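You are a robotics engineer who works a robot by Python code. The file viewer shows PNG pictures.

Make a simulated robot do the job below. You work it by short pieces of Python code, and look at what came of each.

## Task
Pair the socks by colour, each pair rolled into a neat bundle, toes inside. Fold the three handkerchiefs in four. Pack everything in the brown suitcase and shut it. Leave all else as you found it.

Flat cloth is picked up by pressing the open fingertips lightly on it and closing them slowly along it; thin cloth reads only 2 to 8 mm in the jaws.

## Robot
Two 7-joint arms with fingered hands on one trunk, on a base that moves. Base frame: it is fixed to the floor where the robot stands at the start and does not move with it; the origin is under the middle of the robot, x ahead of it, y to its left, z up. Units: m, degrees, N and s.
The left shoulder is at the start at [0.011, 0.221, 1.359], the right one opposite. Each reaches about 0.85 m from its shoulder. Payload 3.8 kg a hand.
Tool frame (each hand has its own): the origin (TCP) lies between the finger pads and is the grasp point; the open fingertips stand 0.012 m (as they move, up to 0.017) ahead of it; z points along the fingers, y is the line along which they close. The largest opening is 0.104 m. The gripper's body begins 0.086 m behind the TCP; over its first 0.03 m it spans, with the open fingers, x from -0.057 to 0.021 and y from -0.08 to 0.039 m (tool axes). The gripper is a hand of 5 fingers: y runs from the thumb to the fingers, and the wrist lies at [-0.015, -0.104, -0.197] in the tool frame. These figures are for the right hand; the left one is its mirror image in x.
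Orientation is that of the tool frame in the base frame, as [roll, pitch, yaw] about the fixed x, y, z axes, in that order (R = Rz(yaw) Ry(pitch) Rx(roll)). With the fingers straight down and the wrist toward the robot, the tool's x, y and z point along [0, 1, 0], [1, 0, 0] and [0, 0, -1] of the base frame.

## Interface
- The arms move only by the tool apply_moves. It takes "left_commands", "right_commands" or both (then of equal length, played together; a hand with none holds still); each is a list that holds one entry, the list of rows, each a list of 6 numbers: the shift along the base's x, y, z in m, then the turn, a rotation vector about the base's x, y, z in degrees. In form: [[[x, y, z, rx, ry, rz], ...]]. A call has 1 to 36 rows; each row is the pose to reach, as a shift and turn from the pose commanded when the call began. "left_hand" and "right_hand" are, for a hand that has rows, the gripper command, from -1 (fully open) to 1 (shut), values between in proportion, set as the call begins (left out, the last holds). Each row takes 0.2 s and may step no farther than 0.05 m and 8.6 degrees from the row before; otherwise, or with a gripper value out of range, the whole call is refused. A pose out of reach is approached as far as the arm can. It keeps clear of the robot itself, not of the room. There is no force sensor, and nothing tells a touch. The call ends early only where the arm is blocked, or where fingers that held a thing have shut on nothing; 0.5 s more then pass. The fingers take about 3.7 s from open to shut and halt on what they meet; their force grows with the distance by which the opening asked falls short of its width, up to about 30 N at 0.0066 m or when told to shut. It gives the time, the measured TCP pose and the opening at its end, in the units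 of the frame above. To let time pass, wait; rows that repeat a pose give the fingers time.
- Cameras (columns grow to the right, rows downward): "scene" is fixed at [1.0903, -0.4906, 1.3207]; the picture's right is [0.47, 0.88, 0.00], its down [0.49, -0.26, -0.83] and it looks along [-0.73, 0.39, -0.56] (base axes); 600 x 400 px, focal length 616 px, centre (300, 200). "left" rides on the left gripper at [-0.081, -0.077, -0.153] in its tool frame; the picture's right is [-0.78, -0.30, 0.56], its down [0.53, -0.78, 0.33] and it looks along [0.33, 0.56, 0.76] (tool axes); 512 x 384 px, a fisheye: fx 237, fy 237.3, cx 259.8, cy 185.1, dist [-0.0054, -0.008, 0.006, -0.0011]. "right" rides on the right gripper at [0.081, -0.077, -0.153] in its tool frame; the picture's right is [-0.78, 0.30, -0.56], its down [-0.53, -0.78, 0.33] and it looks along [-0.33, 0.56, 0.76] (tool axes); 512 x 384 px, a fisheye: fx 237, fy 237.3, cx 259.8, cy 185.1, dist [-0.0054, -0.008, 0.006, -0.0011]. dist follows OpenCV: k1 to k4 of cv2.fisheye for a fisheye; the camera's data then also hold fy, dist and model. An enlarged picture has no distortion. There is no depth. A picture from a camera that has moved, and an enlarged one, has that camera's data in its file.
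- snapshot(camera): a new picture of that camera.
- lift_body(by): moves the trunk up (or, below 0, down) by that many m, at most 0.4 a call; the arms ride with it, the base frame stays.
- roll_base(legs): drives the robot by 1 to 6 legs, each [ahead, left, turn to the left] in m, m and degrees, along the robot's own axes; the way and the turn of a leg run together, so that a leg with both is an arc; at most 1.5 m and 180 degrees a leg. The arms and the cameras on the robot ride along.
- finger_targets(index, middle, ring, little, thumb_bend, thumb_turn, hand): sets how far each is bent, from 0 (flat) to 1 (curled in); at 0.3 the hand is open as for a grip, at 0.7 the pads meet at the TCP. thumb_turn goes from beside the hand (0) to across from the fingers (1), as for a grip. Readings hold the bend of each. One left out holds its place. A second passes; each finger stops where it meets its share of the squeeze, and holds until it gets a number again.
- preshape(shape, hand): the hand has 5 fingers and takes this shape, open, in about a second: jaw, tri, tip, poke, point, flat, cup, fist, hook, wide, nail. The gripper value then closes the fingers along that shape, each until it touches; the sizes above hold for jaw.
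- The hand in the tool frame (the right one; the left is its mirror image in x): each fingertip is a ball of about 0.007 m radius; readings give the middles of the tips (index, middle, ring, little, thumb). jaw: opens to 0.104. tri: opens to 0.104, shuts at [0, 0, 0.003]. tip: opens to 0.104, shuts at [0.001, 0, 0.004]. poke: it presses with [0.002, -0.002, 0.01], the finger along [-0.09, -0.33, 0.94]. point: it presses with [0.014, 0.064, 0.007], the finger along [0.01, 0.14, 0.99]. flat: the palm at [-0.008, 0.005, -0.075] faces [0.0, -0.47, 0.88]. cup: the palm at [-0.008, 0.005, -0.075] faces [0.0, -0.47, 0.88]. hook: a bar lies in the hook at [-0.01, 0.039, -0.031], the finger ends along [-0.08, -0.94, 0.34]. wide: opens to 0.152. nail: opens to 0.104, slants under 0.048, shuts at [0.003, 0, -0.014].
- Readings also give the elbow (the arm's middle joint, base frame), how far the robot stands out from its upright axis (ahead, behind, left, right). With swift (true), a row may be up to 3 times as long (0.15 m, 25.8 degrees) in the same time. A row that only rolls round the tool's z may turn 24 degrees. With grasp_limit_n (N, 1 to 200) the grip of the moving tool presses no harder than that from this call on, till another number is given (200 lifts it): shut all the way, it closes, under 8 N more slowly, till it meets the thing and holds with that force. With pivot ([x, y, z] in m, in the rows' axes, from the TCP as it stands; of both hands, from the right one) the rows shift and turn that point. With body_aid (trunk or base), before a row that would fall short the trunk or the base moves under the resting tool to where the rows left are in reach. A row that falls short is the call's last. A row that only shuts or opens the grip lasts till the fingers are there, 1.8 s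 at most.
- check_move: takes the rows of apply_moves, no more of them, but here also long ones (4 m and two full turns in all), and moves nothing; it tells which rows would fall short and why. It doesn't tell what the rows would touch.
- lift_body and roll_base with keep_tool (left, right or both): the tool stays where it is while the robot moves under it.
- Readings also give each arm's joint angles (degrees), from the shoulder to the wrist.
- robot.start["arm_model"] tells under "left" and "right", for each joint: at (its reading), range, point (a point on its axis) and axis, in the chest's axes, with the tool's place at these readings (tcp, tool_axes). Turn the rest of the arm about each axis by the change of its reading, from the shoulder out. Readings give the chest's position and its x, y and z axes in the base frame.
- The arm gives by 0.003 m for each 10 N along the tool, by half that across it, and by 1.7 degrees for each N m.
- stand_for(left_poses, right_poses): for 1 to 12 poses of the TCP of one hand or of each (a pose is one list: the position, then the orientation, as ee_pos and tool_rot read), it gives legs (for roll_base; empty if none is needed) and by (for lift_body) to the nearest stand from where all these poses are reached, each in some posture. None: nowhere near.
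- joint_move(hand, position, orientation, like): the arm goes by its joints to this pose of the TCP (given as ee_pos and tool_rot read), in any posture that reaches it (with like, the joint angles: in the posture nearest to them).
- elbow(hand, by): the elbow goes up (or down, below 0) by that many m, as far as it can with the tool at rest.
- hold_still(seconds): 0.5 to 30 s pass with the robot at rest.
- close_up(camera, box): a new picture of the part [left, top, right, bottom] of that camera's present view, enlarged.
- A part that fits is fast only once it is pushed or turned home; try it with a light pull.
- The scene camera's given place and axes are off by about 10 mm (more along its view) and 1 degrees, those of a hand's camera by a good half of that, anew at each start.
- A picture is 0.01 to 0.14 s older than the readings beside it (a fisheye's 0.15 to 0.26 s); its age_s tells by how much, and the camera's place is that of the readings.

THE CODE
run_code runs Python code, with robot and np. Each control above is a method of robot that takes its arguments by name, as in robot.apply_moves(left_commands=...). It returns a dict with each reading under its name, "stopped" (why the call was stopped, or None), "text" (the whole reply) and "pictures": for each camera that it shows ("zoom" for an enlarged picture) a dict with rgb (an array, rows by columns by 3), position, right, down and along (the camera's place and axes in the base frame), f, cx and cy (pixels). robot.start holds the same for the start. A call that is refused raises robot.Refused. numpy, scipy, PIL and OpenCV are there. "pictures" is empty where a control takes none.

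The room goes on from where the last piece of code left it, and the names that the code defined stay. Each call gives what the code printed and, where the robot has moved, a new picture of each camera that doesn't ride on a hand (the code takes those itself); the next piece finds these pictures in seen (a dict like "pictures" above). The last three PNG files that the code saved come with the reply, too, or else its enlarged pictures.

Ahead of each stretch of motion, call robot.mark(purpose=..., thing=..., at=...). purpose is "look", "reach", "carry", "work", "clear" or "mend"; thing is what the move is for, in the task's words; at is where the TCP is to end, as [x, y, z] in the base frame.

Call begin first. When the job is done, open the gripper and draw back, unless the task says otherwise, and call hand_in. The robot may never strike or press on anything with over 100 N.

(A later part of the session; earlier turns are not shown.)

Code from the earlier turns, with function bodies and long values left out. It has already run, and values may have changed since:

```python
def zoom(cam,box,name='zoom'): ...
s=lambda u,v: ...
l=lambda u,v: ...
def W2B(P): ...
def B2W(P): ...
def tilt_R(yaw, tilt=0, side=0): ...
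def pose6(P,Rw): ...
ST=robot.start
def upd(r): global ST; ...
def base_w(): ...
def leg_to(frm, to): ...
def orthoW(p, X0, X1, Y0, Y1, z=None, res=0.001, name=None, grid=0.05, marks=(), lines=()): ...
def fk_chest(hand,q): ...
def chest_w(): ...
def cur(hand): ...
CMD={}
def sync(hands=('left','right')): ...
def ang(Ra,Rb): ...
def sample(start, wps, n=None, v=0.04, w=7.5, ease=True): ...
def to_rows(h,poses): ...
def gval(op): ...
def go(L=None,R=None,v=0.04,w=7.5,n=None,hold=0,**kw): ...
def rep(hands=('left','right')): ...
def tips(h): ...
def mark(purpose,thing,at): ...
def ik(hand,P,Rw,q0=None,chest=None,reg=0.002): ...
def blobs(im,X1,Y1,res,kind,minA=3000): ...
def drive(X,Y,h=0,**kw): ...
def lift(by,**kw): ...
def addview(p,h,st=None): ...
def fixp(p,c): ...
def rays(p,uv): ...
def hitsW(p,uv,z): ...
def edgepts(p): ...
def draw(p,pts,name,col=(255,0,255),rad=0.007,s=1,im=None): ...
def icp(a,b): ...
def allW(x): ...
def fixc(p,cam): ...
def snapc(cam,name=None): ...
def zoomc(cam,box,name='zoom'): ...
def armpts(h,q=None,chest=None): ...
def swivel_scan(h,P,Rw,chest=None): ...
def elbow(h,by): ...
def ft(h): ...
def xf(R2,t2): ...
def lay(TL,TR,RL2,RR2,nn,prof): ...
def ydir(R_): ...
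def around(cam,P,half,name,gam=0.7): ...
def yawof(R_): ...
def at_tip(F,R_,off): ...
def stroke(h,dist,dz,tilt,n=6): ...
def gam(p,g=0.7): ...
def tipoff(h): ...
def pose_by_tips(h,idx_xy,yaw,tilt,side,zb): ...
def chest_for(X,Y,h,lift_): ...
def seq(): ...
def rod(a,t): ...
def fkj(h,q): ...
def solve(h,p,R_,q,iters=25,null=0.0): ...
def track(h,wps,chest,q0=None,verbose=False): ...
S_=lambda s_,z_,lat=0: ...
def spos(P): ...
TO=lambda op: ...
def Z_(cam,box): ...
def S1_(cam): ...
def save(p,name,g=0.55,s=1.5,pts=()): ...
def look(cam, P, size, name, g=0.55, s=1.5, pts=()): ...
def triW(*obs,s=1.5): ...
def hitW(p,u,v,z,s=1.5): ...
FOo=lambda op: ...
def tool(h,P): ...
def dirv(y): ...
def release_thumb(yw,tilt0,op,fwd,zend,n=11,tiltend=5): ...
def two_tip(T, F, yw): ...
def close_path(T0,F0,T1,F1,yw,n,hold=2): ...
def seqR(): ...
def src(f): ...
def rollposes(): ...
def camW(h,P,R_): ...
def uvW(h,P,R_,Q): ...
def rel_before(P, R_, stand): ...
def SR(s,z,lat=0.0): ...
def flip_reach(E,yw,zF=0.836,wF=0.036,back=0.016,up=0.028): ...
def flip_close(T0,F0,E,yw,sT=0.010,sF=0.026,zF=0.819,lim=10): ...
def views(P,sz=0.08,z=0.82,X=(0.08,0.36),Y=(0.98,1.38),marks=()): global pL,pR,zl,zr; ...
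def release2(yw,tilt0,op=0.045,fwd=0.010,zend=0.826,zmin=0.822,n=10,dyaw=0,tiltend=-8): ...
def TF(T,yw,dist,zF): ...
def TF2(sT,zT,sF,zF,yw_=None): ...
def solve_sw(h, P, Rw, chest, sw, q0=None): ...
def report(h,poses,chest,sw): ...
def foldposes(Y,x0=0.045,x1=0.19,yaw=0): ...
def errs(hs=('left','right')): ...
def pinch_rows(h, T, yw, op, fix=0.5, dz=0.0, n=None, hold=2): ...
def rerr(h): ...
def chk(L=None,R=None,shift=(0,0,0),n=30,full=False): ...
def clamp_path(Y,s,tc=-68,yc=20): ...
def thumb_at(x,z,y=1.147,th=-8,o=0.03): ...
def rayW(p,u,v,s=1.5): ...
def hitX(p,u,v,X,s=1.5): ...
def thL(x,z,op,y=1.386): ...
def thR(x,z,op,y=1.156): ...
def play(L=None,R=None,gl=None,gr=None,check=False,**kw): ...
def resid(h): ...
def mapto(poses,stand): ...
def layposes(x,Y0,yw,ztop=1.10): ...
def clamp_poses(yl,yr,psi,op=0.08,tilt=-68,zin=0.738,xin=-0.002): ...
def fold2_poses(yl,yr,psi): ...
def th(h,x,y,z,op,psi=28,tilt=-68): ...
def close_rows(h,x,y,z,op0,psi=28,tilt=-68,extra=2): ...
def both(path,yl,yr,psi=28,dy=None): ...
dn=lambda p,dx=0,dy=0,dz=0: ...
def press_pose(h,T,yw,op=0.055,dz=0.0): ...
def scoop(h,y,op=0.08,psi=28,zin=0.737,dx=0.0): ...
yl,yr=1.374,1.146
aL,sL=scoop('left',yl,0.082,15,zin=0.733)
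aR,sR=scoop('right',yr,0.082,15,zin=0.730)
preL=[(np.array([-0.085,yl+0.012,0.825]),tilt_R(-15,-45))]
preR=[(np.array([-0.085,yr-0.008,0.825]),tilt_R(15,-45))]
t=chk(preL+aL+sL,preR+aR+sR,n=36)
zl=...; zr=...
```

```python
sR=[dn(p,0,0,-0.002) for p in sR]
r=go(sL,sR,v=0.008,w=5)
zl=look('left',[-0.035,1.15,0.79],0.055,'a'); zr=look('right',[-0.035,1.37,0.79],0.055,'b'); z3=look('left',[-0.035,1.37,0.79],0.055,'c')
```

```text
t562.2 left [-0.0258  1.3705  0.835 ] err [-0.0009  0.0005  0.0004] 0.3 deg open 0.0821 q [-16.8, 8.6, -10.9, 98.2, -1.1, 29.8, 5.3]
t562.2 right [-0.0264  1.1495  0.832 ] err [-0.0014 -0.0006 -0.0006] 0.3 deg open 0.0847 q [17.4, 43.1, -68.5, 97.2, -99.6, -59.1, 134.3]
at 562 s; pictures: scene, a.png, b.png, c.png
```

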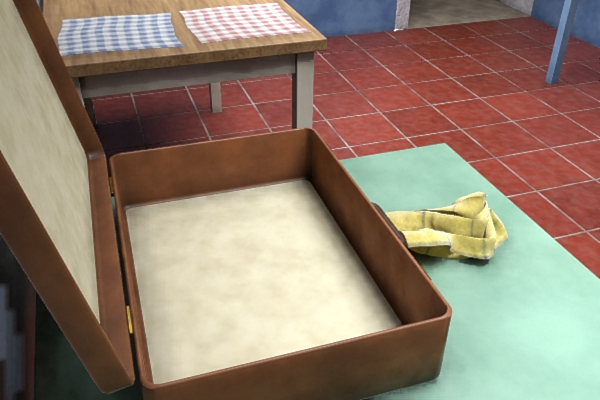

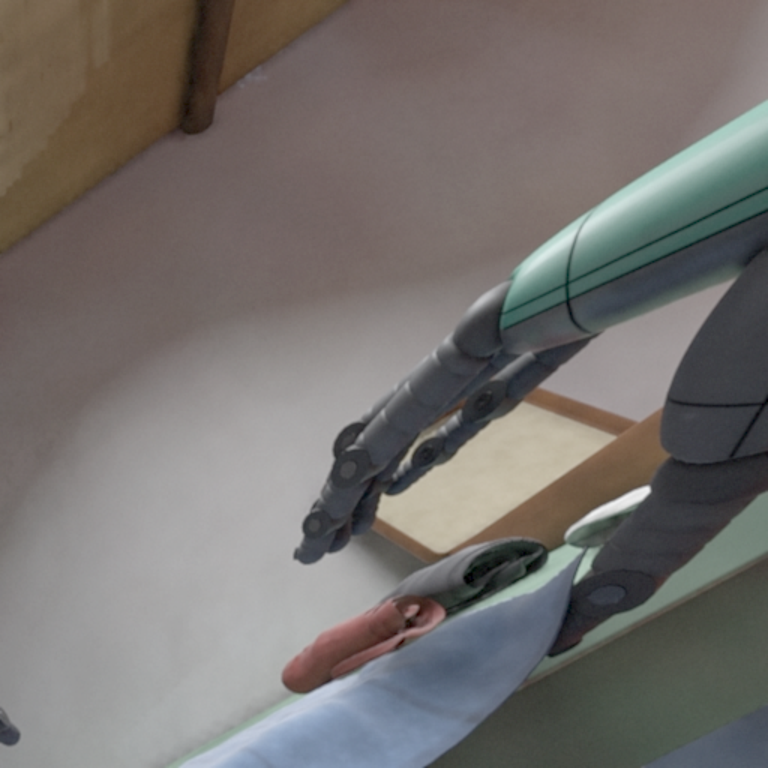

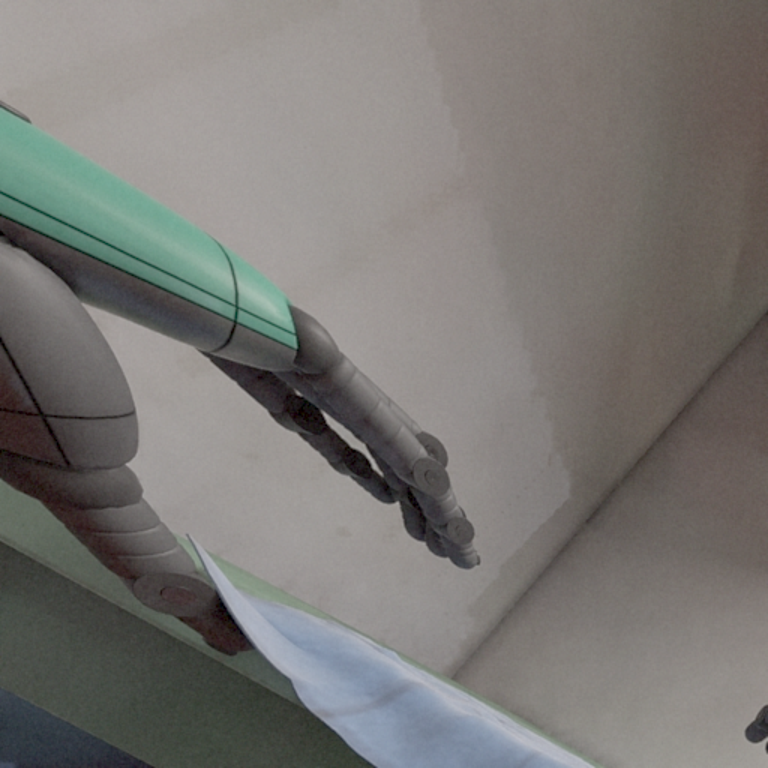

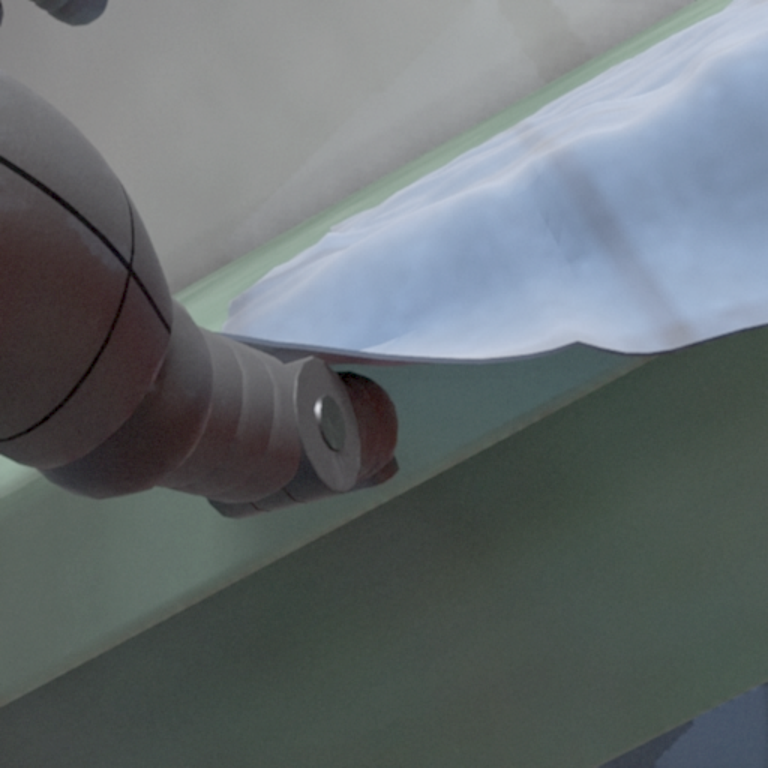

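```python
r=play(close_rows('left',-0.039,yl,0.788,0.082,15,extra=1),close_rows('right',-0.039,yr,0.786,0.084,15,extra=1),gl=1,gr=1,grasp_limit_n=12)
ft('left'); ft('right')
zl=look('left',[-0.035,1.15,0.795],0.05,'a'); zr=look('right',[-0.035,1.37,0.795],0.05,'b')
```

```text
t566.0 left [-0.0394  1.3748  0.7972] err [-0.0006  0.0008  0.0007] 0.3 deg open 0.0 q [-16.4, 8.3, -11.0, 90.7, -1.1, 37.0, 5.1]
t566.0 right [-0.0398  1.1461  0.7946] err [-0.001   0.0001  0.0001] 0.2 deg open 0.0 q [16.5, 40.3, -70.8, 89.7, -103.8, -62.9, 139.4]
left tips [[-0.0049, 0.0027, 0.0047], [0.0115, -0.0002, 0.0033], [0.0272, -0.0001, 0.0], [0.0432, 0.0026, -0.0128], [0.0011, -0.0077, 0.0038]] [0.69, 0.71, 0.72, 0.72, 0.7, 1.0] z [0.798  0.7957 0.797  0.8042 0.7886]
right tips [[0.0055, 0.0022, 0.0035], [-0.0121, -0.0005, 0.0043], [-0.028, -0.0002, -0.0001], [-0.0431, 0.0016, -0.0127], [0.0, -0.0083, 0.0051]] [0.7, 0.71, 0.72, 0.72, 0.7, 1.0] z [0.7953 0.7926 0.7945 0.8009 0.785 ]
at 566 s; pictures: scene, a.png, b.png
```

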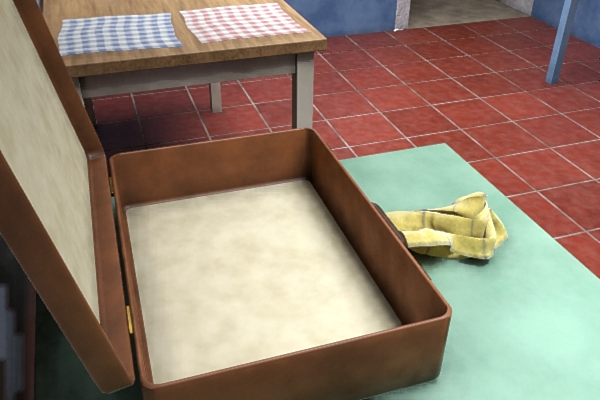

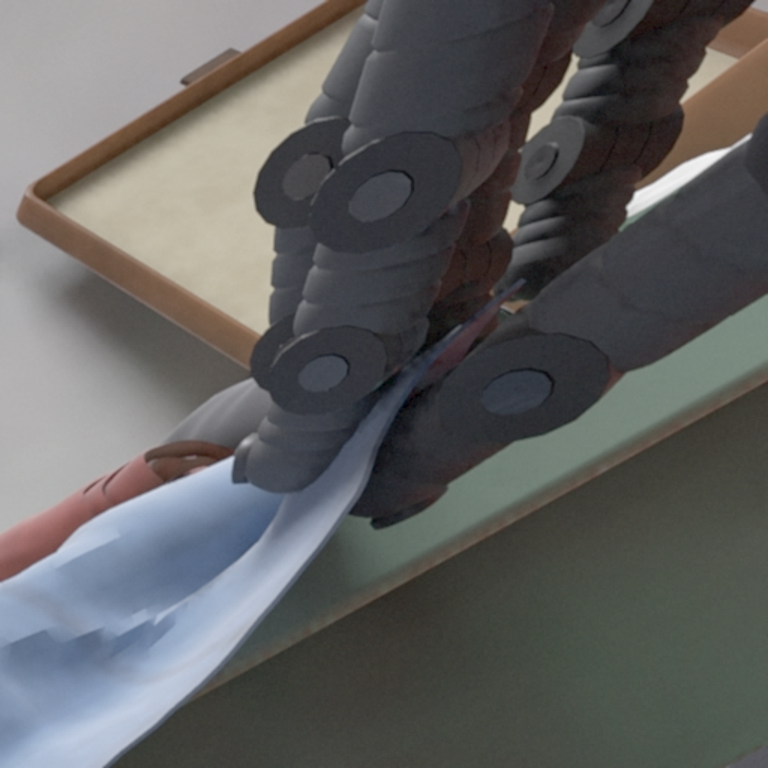

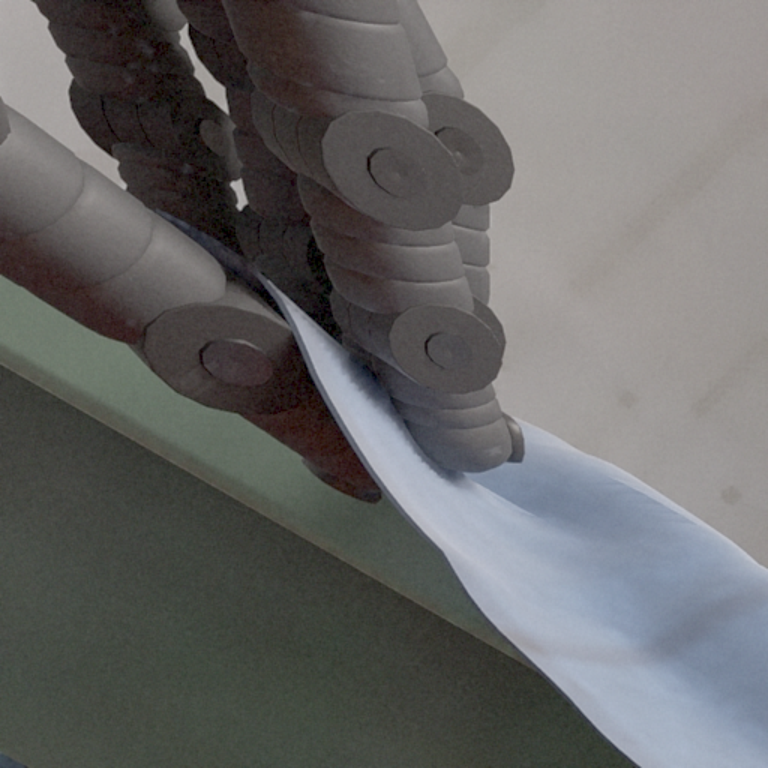

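```python
hL=[(np.array([-0.035,yl+0.001,0.83]),tilt_R(-15,-60)),(np.array([0.0,yl+0.003,0.98]),tilt_R(-10,-35)),(np.array([0.03,yl+0.003,1.11]),tilt_R(-10,-25))]
hR=[(np.array([-0.035,yr,0.828]),tilt_R(15,-60)),(np.array([0.0,yr-0.002,0.978]),tilt_R(10,-35)),(np.array([0.03,yr-0.002,1.108]),tilt_R(10,-25))]
t=chk(hL,hR); print(t)
if t.startswith('every'):
    mark('work','blue handkerchief',hR[-1][0])
    r=go(hL,hR,v=0.03,w=6)
    print(B2W(ST['left_elbow']),B2W(ST['right_elbow']),ST['stands out'])
    pL=S1_('left'); pR=S1_('right')
    save(pL,'a',0.6,1.5); save(pR,'b',0.6,1.5)
```

```text
every row is in reach
t569.5 left [0.0294 1.3773 1.1109] err [-0.0006  0.0003  0.0009] 0.2 deg open 0.0 q [35.1, 14.0, -14.1, 129.0, 12.6, -92.0, 15.4]
t569.5 right [0.0293 1.1446 1.1083] err [-0.0007  0.0006  0.0003] 0.3 deg open 0.0 q [60.2, 45.9, -46.2, 128.1, 29.4, -80.3, 51.5]
[-0.2916  1.5323  0.9719] [-0.2679  0.8316  1.0959] [0.55, 0.37, 0.35, 0.49]
at 569 s; pictures: scene, a.png, b.png
```

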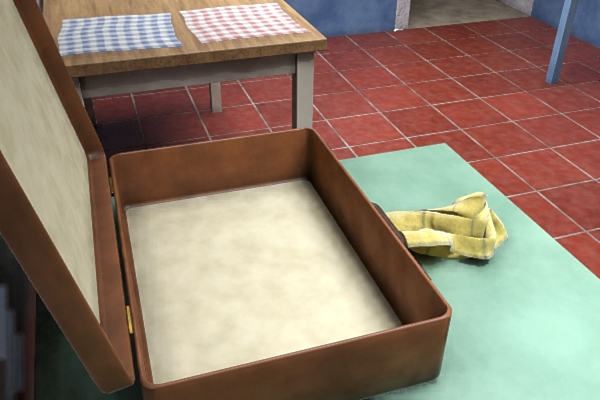

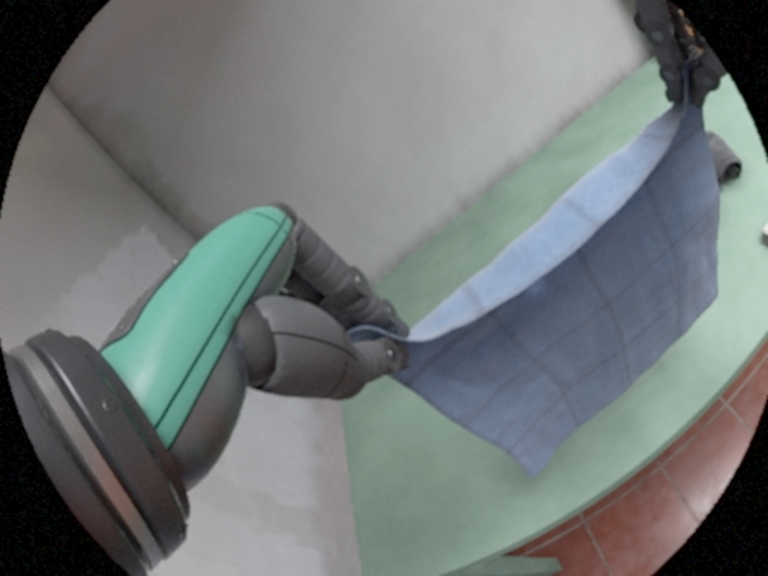

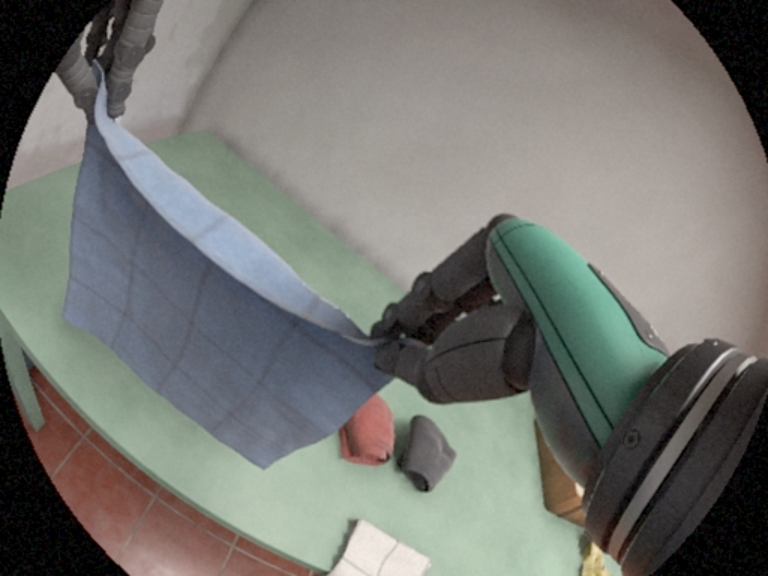

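```python
zl=look('left',[0.04,1.26,1.0],0.2,'a',g=0.45); zr=look('right',[0.04,1.26,1.0],0.2,'b',g=0.45)
print('BL',triW((pL,531,477),(pR,63,317)),'BR',triW((pL,718,294),(pR,265,470)),'Bm',triW((pL,631,383),(pR,158,393)),'top mid edge',triW((pL,597,229),(pR,193,243)))
```

```text
BL (array([0.0342, 1.4022, 0.8367]), array([0.0004, 0.0004])) BR (array([0.0454, 1.1172, 0.859 ]), array([0., 0.])) Bm (array([0.0501, 1.2575, 0.8452]), array([0.001, 0.001])) top mid edge (array([0.012 , 1.2606, 1.0922]), array([0.0003, 0.0003]))
at 571 s; pictures: a.png, b.png
```

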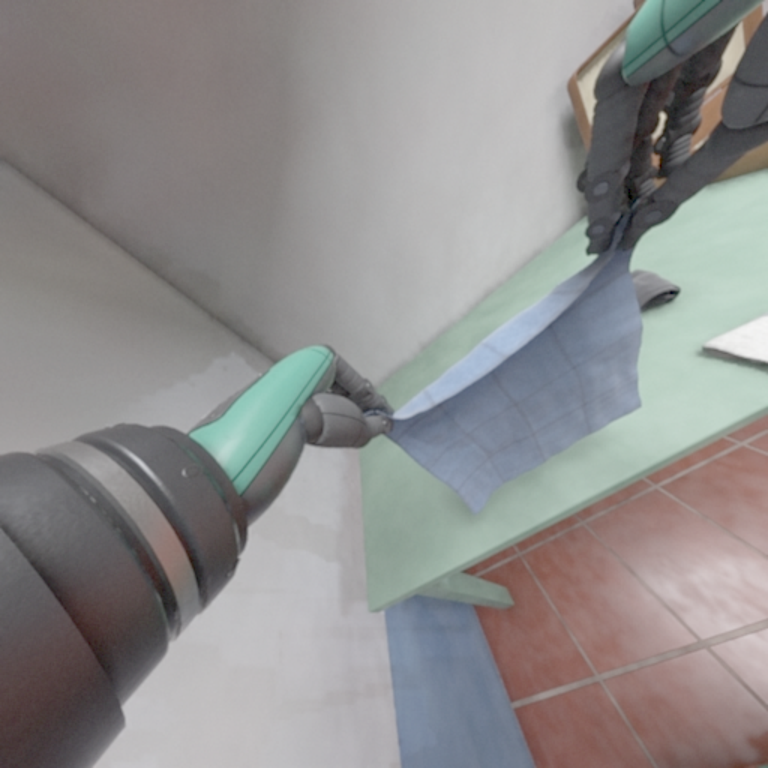

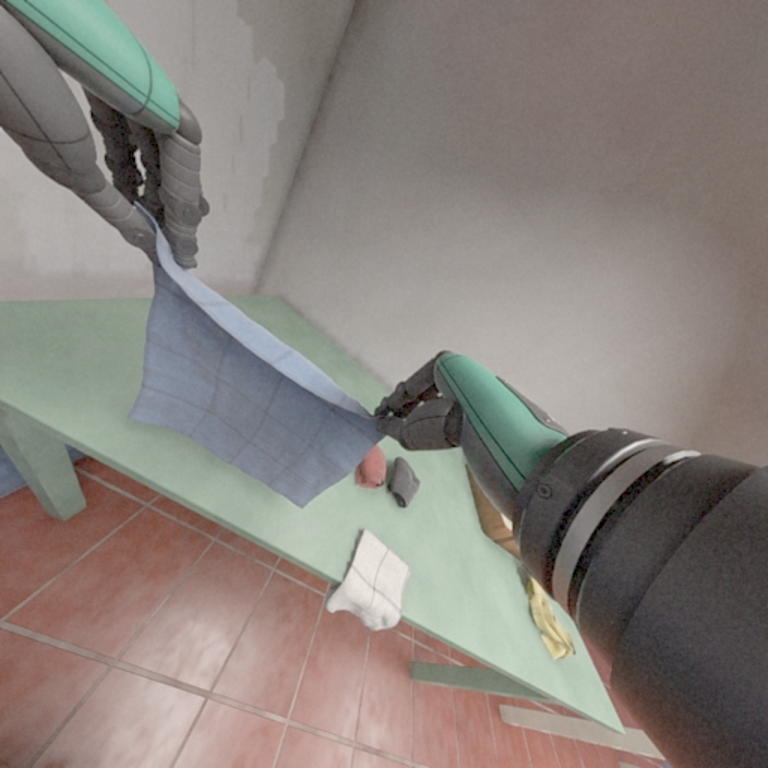

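```python
st2=(-0.40,0.92,50); xL,xR=-0.037,0.199
def lay1(x,yw,Yt):
    return [(np.array([x,Yt-0.025,1.082]),tilt_R(yw,-22)),(np.array([x,Yt,1.052]),tilt_R(yw,-22)),(np.array([x,Yt+0.14,0.918]),tilt_R(yw,-20))]
def back1(x,yw,Yt,zend):
    return [(np.array([x,Yt+0.08,0.897]),tilt_R(yw,-27)),(np.array([x,Yt+0.035,0.863]),tilt_R(yw,-33)),(np.array([x,Yt+0.012,zend]),tilt_R(yw,-38))]
Yt=1.185
t=chk(mapto(lay1(xL,76,Yt)+back1(xL,76,Yt,0.815),st2),mapto(lay1(xR,95,Yt)+back1(xR,95,Yt,0.828),st2),n=36); print(t)
if t.startswith('every'):
    mark('carry','blue handkerchief',lay1(xR,95,Yt)[0][0])
    r=drive(*st2); print(r.get('stopped'))
    r=go(lay1(xL,76,Yt)[:1],lay1(xR,95,Yt)[:1],v=0.025,w=5)
    pL=S1_('left'); pR=S1_('right')
    save(pL,'a',0.6,1.5); save(pR,'b',0.6,1.5)
```

```text
every row is in reach
base [-0.4048  0.929  50.6   ]
t573.7 left [-0.1736  1.4158  1.1101] err [0. 0. 0.] 0.0 deg open 0.0 q [35.0, 14.0, -14.0, 129.1, 12.6, -91.8, 15.4]
t573.7 right [0.0065 1.2677 1.108 ] err [0. 0. 0.] 0.0 deg open 0.0 q [60.1, 46.0, -46.2, 128.1, 29.2, -80.3, 51.6]
None
t579.1 left [-0.0358  1.1584  1.0826] err [ 0.0012 -0.0016  0.0006] 0.4 deg open 0.0 q [112.5, -13.6, -96.9, 92.8, 59.2, -115.1, 122.4]
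t579.1 right [0.1996 1.1589 1.082 ] err [ 0.0006 -0.0011  0.    ] 0.3 deg open 0.0 q [48.8, 69.1, -28.7, 91.9, 107.8, -56.9, -36.9]
at 579 s; pictures: scene, a.png, b.png
```

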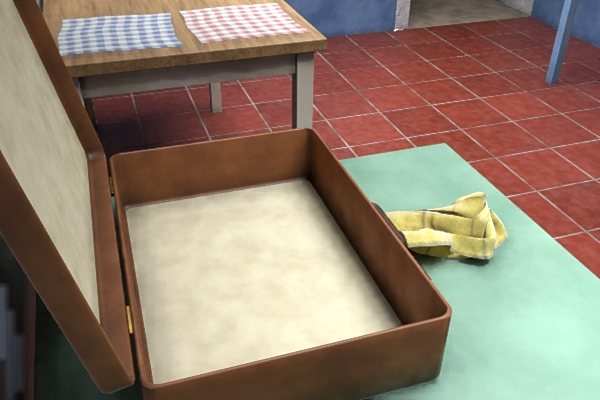

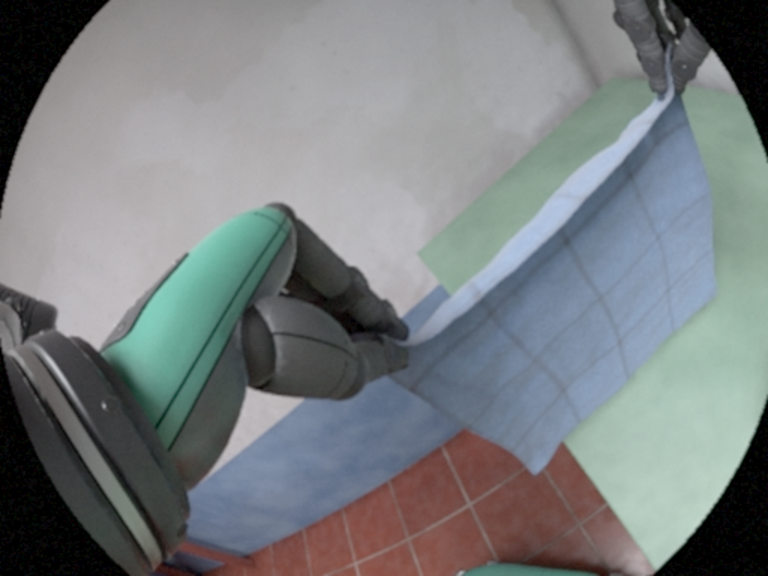

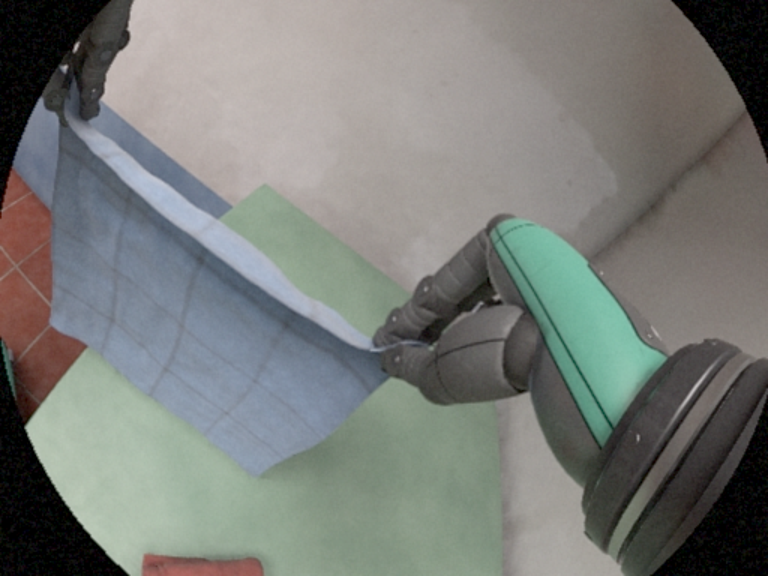

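```python
bl=triW((pL,536,476),(pR,50,323)); br=triW((pL,717,296),(pR,259,477)); bm=triW((pL,628,380),(pR,150,398))
print(bl,br,bm,hitW(pL,563,443,0.8),hitW(pR,87,348,0.8))
if abs(bm[0][0]-0.081)<0.012 and 0.808<bm[0][2]<0.84:
    mark('work','blue handkerchief',lay1(xR,95,Yt)[-1][0])
    r=go(lay1(xL,76,Yt)[1:],lay1(xR,95,Yt)[1:],v=0.015,w=5)
    pL=S1_('left'); pR=S1_('right')
    orthoW(gam(pL,0.6),-0.1,0.3,1.05,1.45,z=0.803,res=0.0006,name='a',grid=0.025)
    orthoW(gam(pR,0.6),-0.1,0.3,1.05,1.45,z=0.803,res=0.0006,name='b',grid=0.025)
    save(pL,'c',0.6,1.5)
```

```text
(array([-0.0546,  1.1445,  0.8323]), array([0.0016, 0.0016])) (array([0.2268, 1.1502, 0.8142]), array([0.0018, 0.0018])) (array([0.0817, 1.1639, 0.8159]), array([0.0006, 0.0006])) [-0.0152  1.1664  0.8   ] [-0.0144  1.1675  0.8   ]
t583.1 left [-0.036   1.3241  0.9185] err [ 0.001  -0.0009  0.0005] 0.5 deg open 0.0 q [87.0, 5.6, -104.2, 88.1, 29.4, -97.7, 113.1]
t583.1 right [0.1994 1.3235 0.9173] err [ 0.0004 -0.0015 -0.0007] 0.0 deg open 0.0 q [58.6, 33.5, -41.5, 55.6, 92.0, -49.2, -51.1]
at 583 s; pictures: scene, a.png, b.png, c.png
```

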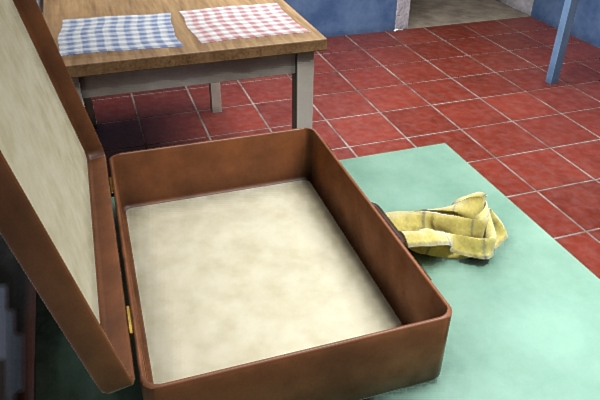

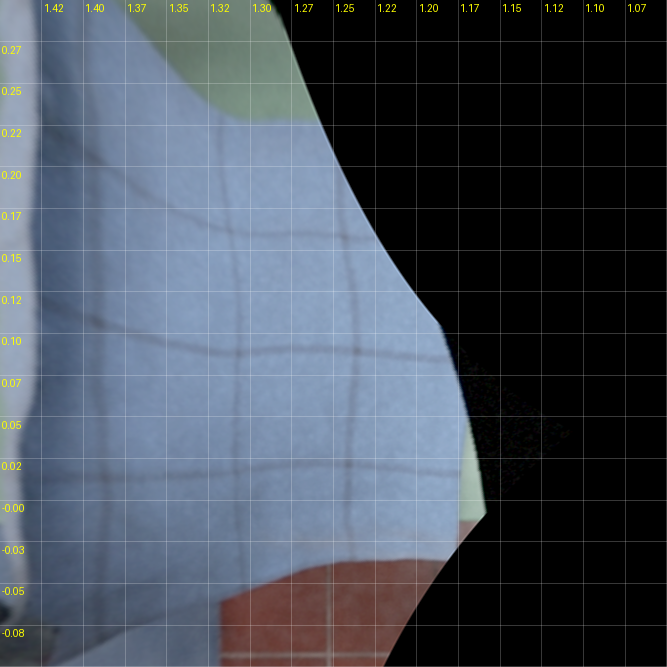

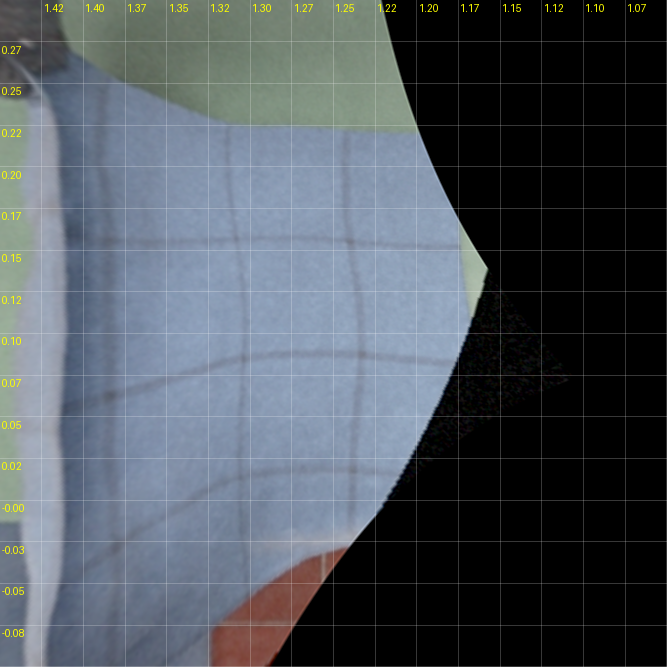

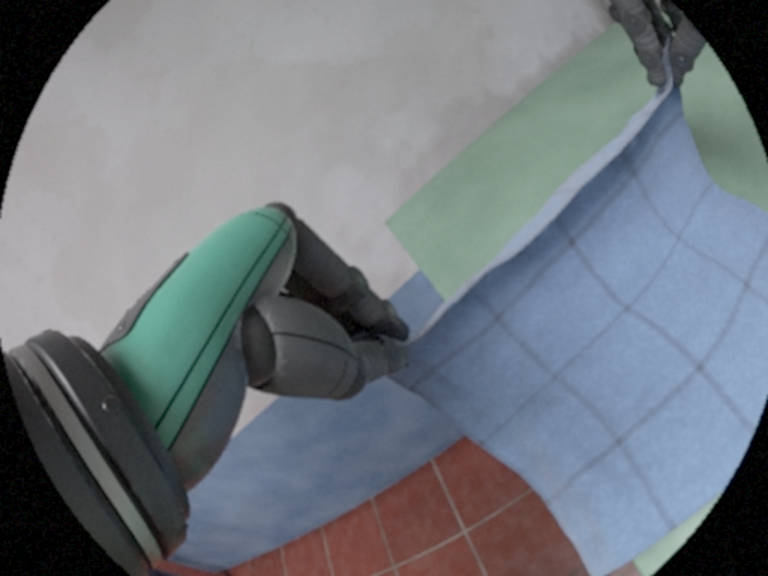

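```python
xL,xR=-0.035,0.201
L=back1(xL,76,1.190,0.822); R=back1(xR,95,1.190,0.830); R[-1]=(R[-1][0],tilt_R(95,-35))
t=chk(L,R); print(t)
mark('work','blue handkerchief',R[-1][0])
r=go(L,R,v=0.015,w=5)
zl=look('left',[0.08,1.19,0.815],0.11,'a',g=0.45); zr=look('right',[0.08,1.19,0.815],0.11,'b',g=0.45)
```

```text
every row is in reach
t586.9 left [-0.0336  1.2005  0.8227] err [ 0.0014 -0.0015  0.0007] 0.2 deg open 0.0 q [53.1, -13.1, -102.2, 68.3, -15.7, -110.5, 112.0]
t586.9 right [0.2017 1.2013 0.8299] err [ 0.0007 -0.0007 -0.0001] 0.3 deg open 0.0 q [27.0, 41.6, -20.0, 65.3, 119.1, -46.2, -85.1]
at 587 s; pictures: scene, a.png, b.png
```

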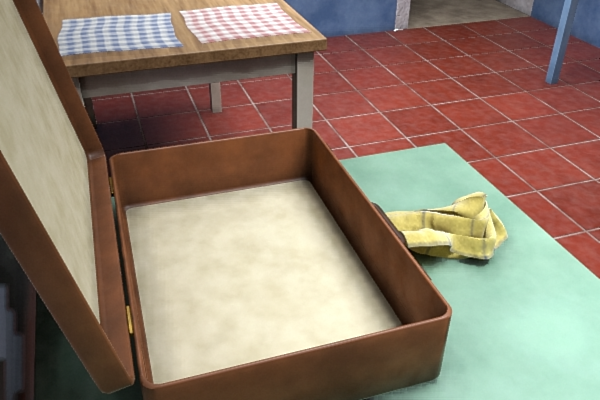

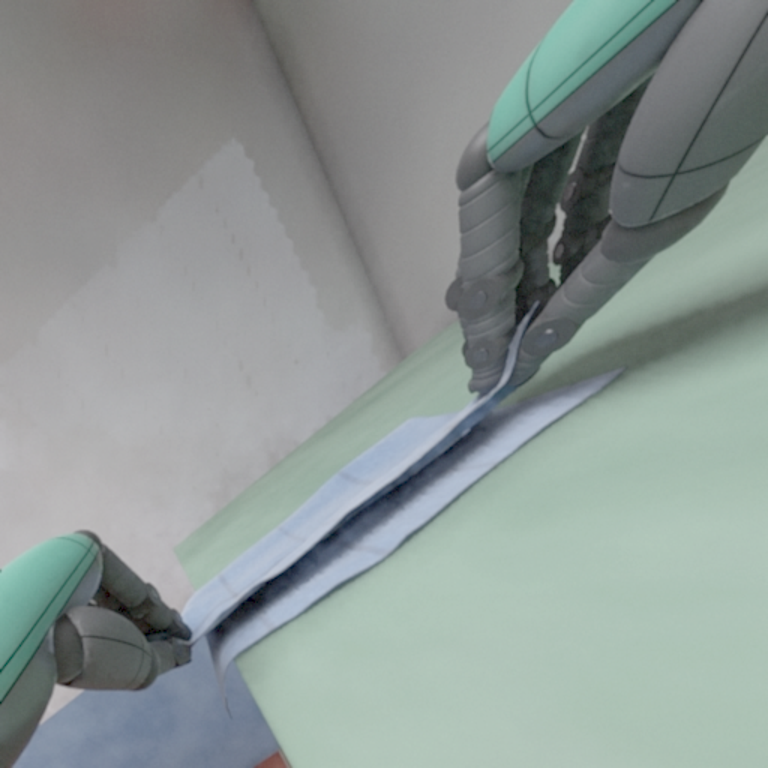

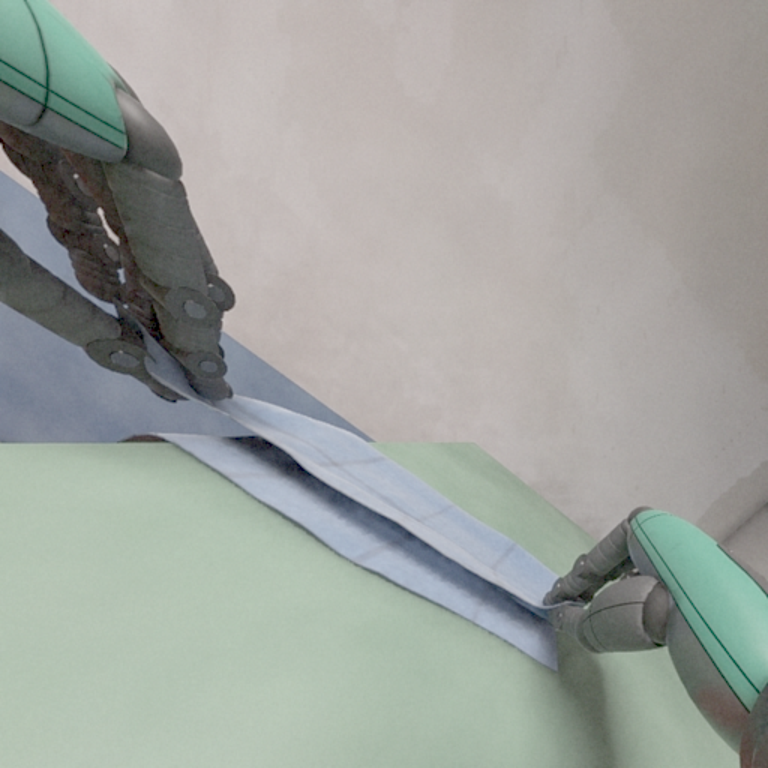

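```python
def edge_pts(pa,la,pb,lb,n=8):
    # match two image polylines by the epipolar line
    out=[]
    la=np.array(la,float); lb=np.array(lb,float)
    tb=np.linspace(0,len(lb)-1,400); B=np.c_[np.interp(tb,range(len(lb)),lb[:,0]),np.interp(tb,range(len(lb)),lb[:,1])]
    for a in la:
        best=min(((triW((pa,*a),(pb,*b))) for b in B[::4]),key=lambda x:x[1][0]); out.append(best)
    return out
print('free mid',triW((zl,384,556),(zr,355,564)))
print('free corner',triW((zl,624,370),(zr,556,669)))
print('held mid',triW((zl,335,527),(zr,395,530)))
print('held near',triW((zl,236,604),(zr,274,444)))
print('held far',triW((zl,430,455),(zr,487,579)))
z1=look('left',[0.08,1.19,0.815],0.05,'a',g=0.4); z2=look('right',[0.08,1.19,0.815],0.05,'b',g=0.4)
```

```text
free mid (array([0.0836, 1.1664, 0.8018]), array([0.0004, 0.0004]))
free corner (array([0.2205, 1.1726, 0.8032]), array([0.0005, 0.0005]))
held mid (array([0.084 , 1.1931, 0.8171]), array([0.0019, 0.0019]))
held near (array([0.0103, 1.1953, 0.8178]), array([0.0004, 0.0004]))
held far (array([0.1474, 1.1953, 0.8189]), array([0.0009, 0.0009]))
at 587 s; pictures: a.png, b.png
```

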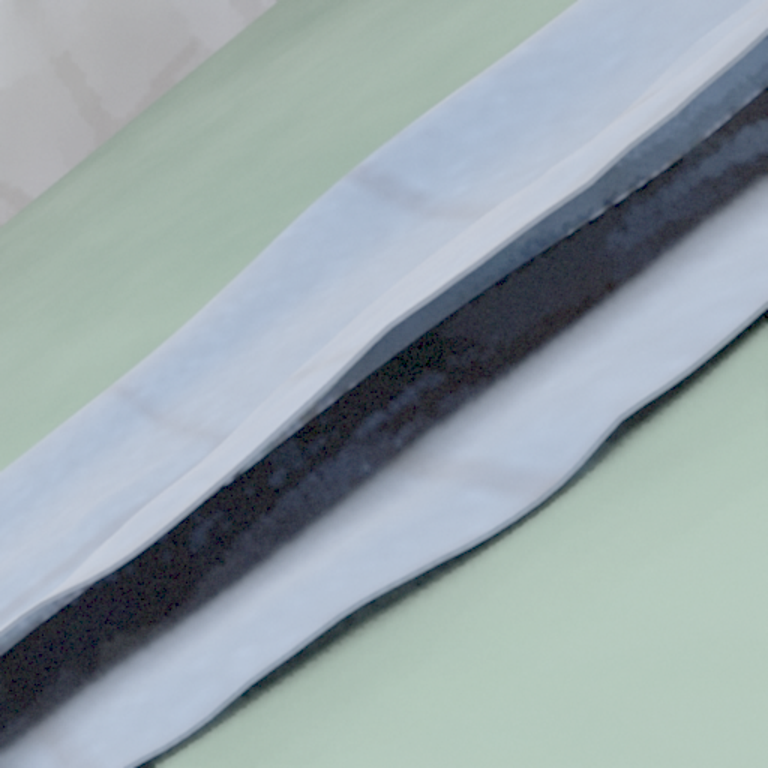

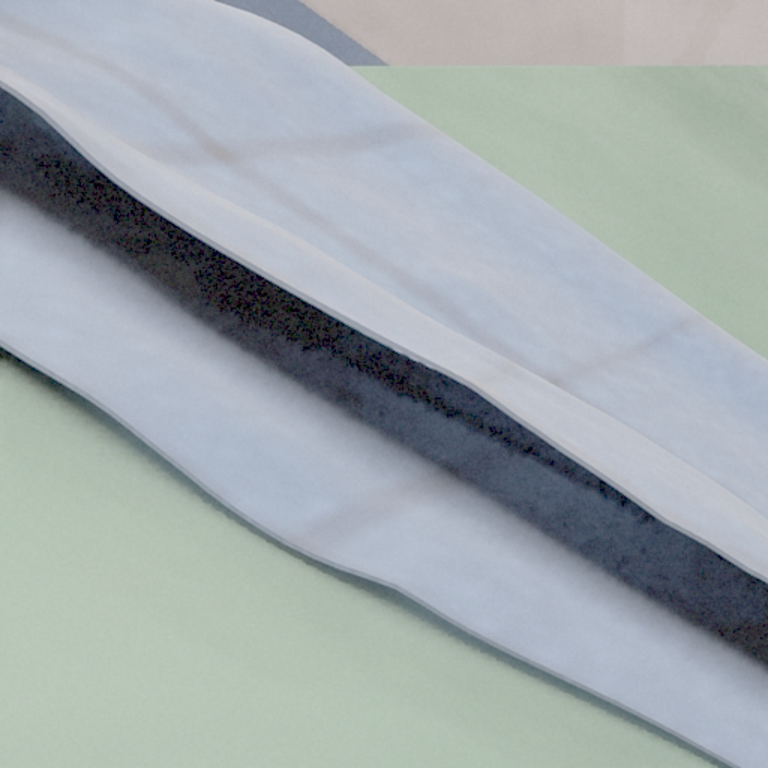

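```python
L=[(np.array([xL,1.184,0.817]),tilt_R(76,-38))]; R=[(np.array([xR,1.183,0.828]),tilt_R(95,-33))]
L2=[(np.array([xL-0.035,1.180,0.817]),tilt_R(76,-34)),(np.array([xL-0.055,1.172,0.84]),tilt_R(76,-28))]
R2=[(np.array([xR+0.038,1.179,0.829]),tilt_R(95,-29)),(np.array([xR+0.05,1.17,0.855]),tilt_R(95,-24))]
t=chk(L+L2,R+R2); print(t)
if t.startswith('every'):
    r=go(L,R,v=0.008,w=3)
    mark('clear','blue handkerchief',R2[-1][0])
    r=play([CMD['left']]*2,[CMD['right']]*2,gl=gval(0.024),gr=gval(0.024))
    r=go(L2,R2,v=0.012,w=5)
    pL=S1_('left'); pR=S1_('right')
    save(pL,'a',0.6,1.5); save(pR,'b',0.6,1.5)
    orthoW(gam(pR,0.6),-0.1,0.3,1.05,1.45,z=0.806,res=0.0006,name='c',grid=0.025)
```

```text
every row is in reach
t588.2 left [-0.034   1.1825  0.8176] err [ 0.001  -0.0015  0.0006] 0.2 deg open 0.0 q [46.9, -14.7, -97.8, 66.1, -24.3, -109.9, 108.6]
t588.2 right [0.2016 1.1824 0.8284] err [ 0.0006 -0.0006  0.0004] 0.3 deg open 0.0 q [24.4, 44.5, -19.5, 68.2, 119.2, -46.1, -83.4]
t589.3 left [-0.0338  1.1825  0.8172] err [ 0.0012 -0.0015  0.0002] 0.2 deg open 0.0244 q [47.0, -14.8, -97.8, 66.0, -24.3, -109.8, 108.7]
t589.3 right [0.202  1.1824 0.8282] err [ 0.001  -0.0006  0.0002] 0.3 deg open 0.0241 q [24.5, 44.4, -19.5, 68.1, 119.2, -46.2, -83.5]
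t591.2 left [-0.0889  1.1714  0.8404] err [ 0.0011 -0.0006  0.0004] 0.4 deg open 0.0244 q [38.3, -3.5, -86.9, 90.2, -31.5, -114.6, 96.1]
t591.2 right [0.252  1.1693 0.8552] err [ 0.001  -0.0007  0.0002] 0.3 deg open 0.0241 q [37.7, 47.9, -26.8, 60.2, 111.5, -52.9, -74.0]
at 591 s; pictures: scene, a.png, b.png, c.png
```

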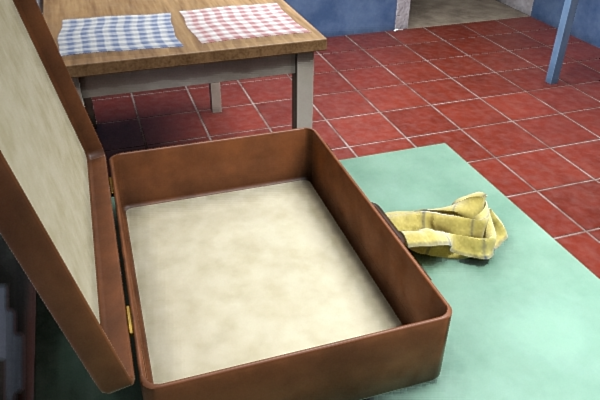

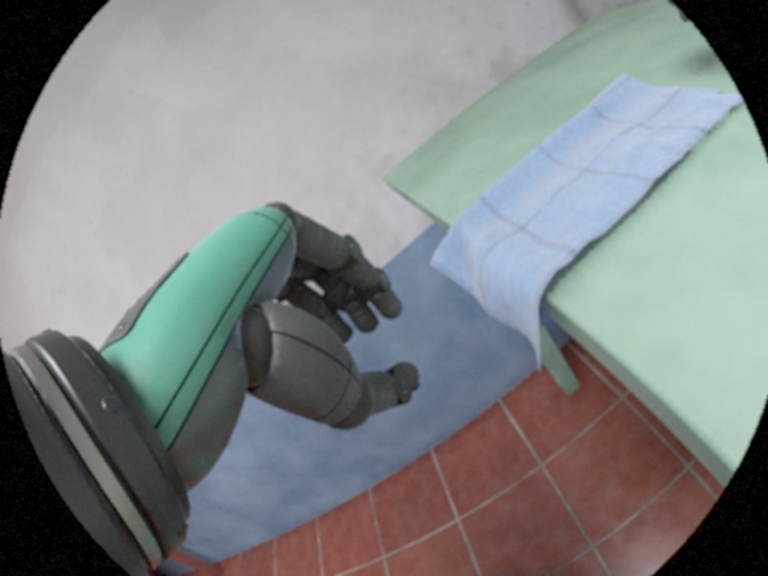

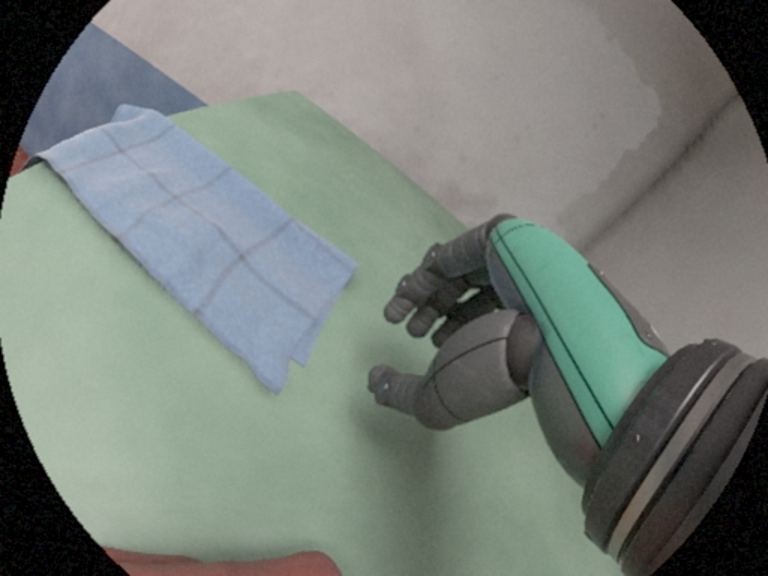

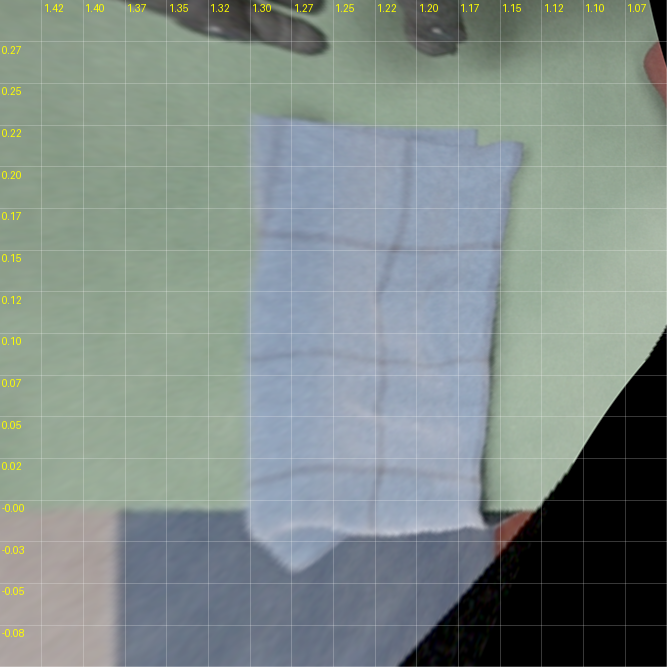

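```python
stand=(-0.49,1.225,0); psi=28
preL=[(np.array([-0.075,1.29,0.88]),tilt_R(-psi,-55))]; preR=[(np.array([-0.075,1.17,0.88]),tilt_R(psi,-55))]
upL=[(np.array([-0.11,1.19,0.865]),tilt_R(65,-30))]; upR=[(np.array([0.20,1.16,0.905]),tilt_R(90,-22))]
L=upL+mapto(preL,stand); R=upR+mapto(preR,stand)
t=chk(L,R); print(t)
if t.startswith('every'):
    mark('reach','blue handkerchief',preR[0][0])
    r=go(L,R,v=0.035,w=7,gl=gval(0.08),gr=gval(0.08))
    print(B2W(ST['left_elbow']),B2W(ST['right_elbow']),ST['stands out'])
    if not r.get('stopped') and ST['stands out'][2]<0.53:
        r=drive(*stand); print(r.get('stopped'))
    print(B2W(ST['left_elbow']),B2W(ST['right_elbow']),ST['stands out'])
    zl=look('left',[-0.02,1.23,0.785],0.09,'a',g=0.45); zr=look('right',[-0.02,1.23,0.785],0.09,'b',g=0.45)
```

```text
every row is in reach
t594.1 left [-0.1905  1.2896  0.8803] err [ 0.0009 -0.0011  0.0003] 0.3 deg open 0.0809 q [46.0, 59.4, -98.7, 121.7, -74.9, -54.8, 123.0]
t594.1 right [-0.0979  1.2135  0.8805] err [ 0.0007 -0.001   0.0005] 0.2 deg open 0.0809 q [-21.0, 24.0, -21.4, 121.5, 36.0, 4.3, -25.7]
[-0.6656  1.329   1.0701] [-0.1863  0.6724  0.948 ] [0.47, 0.36, 0.53, 0.4]
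[-0.6656  1.329   1.0701] [-0.1863  0.6724  0.948 ] [0.47, 0.36, 0.53, 0.4]
at 594 s; pictures: scene, a.png, b.png
```

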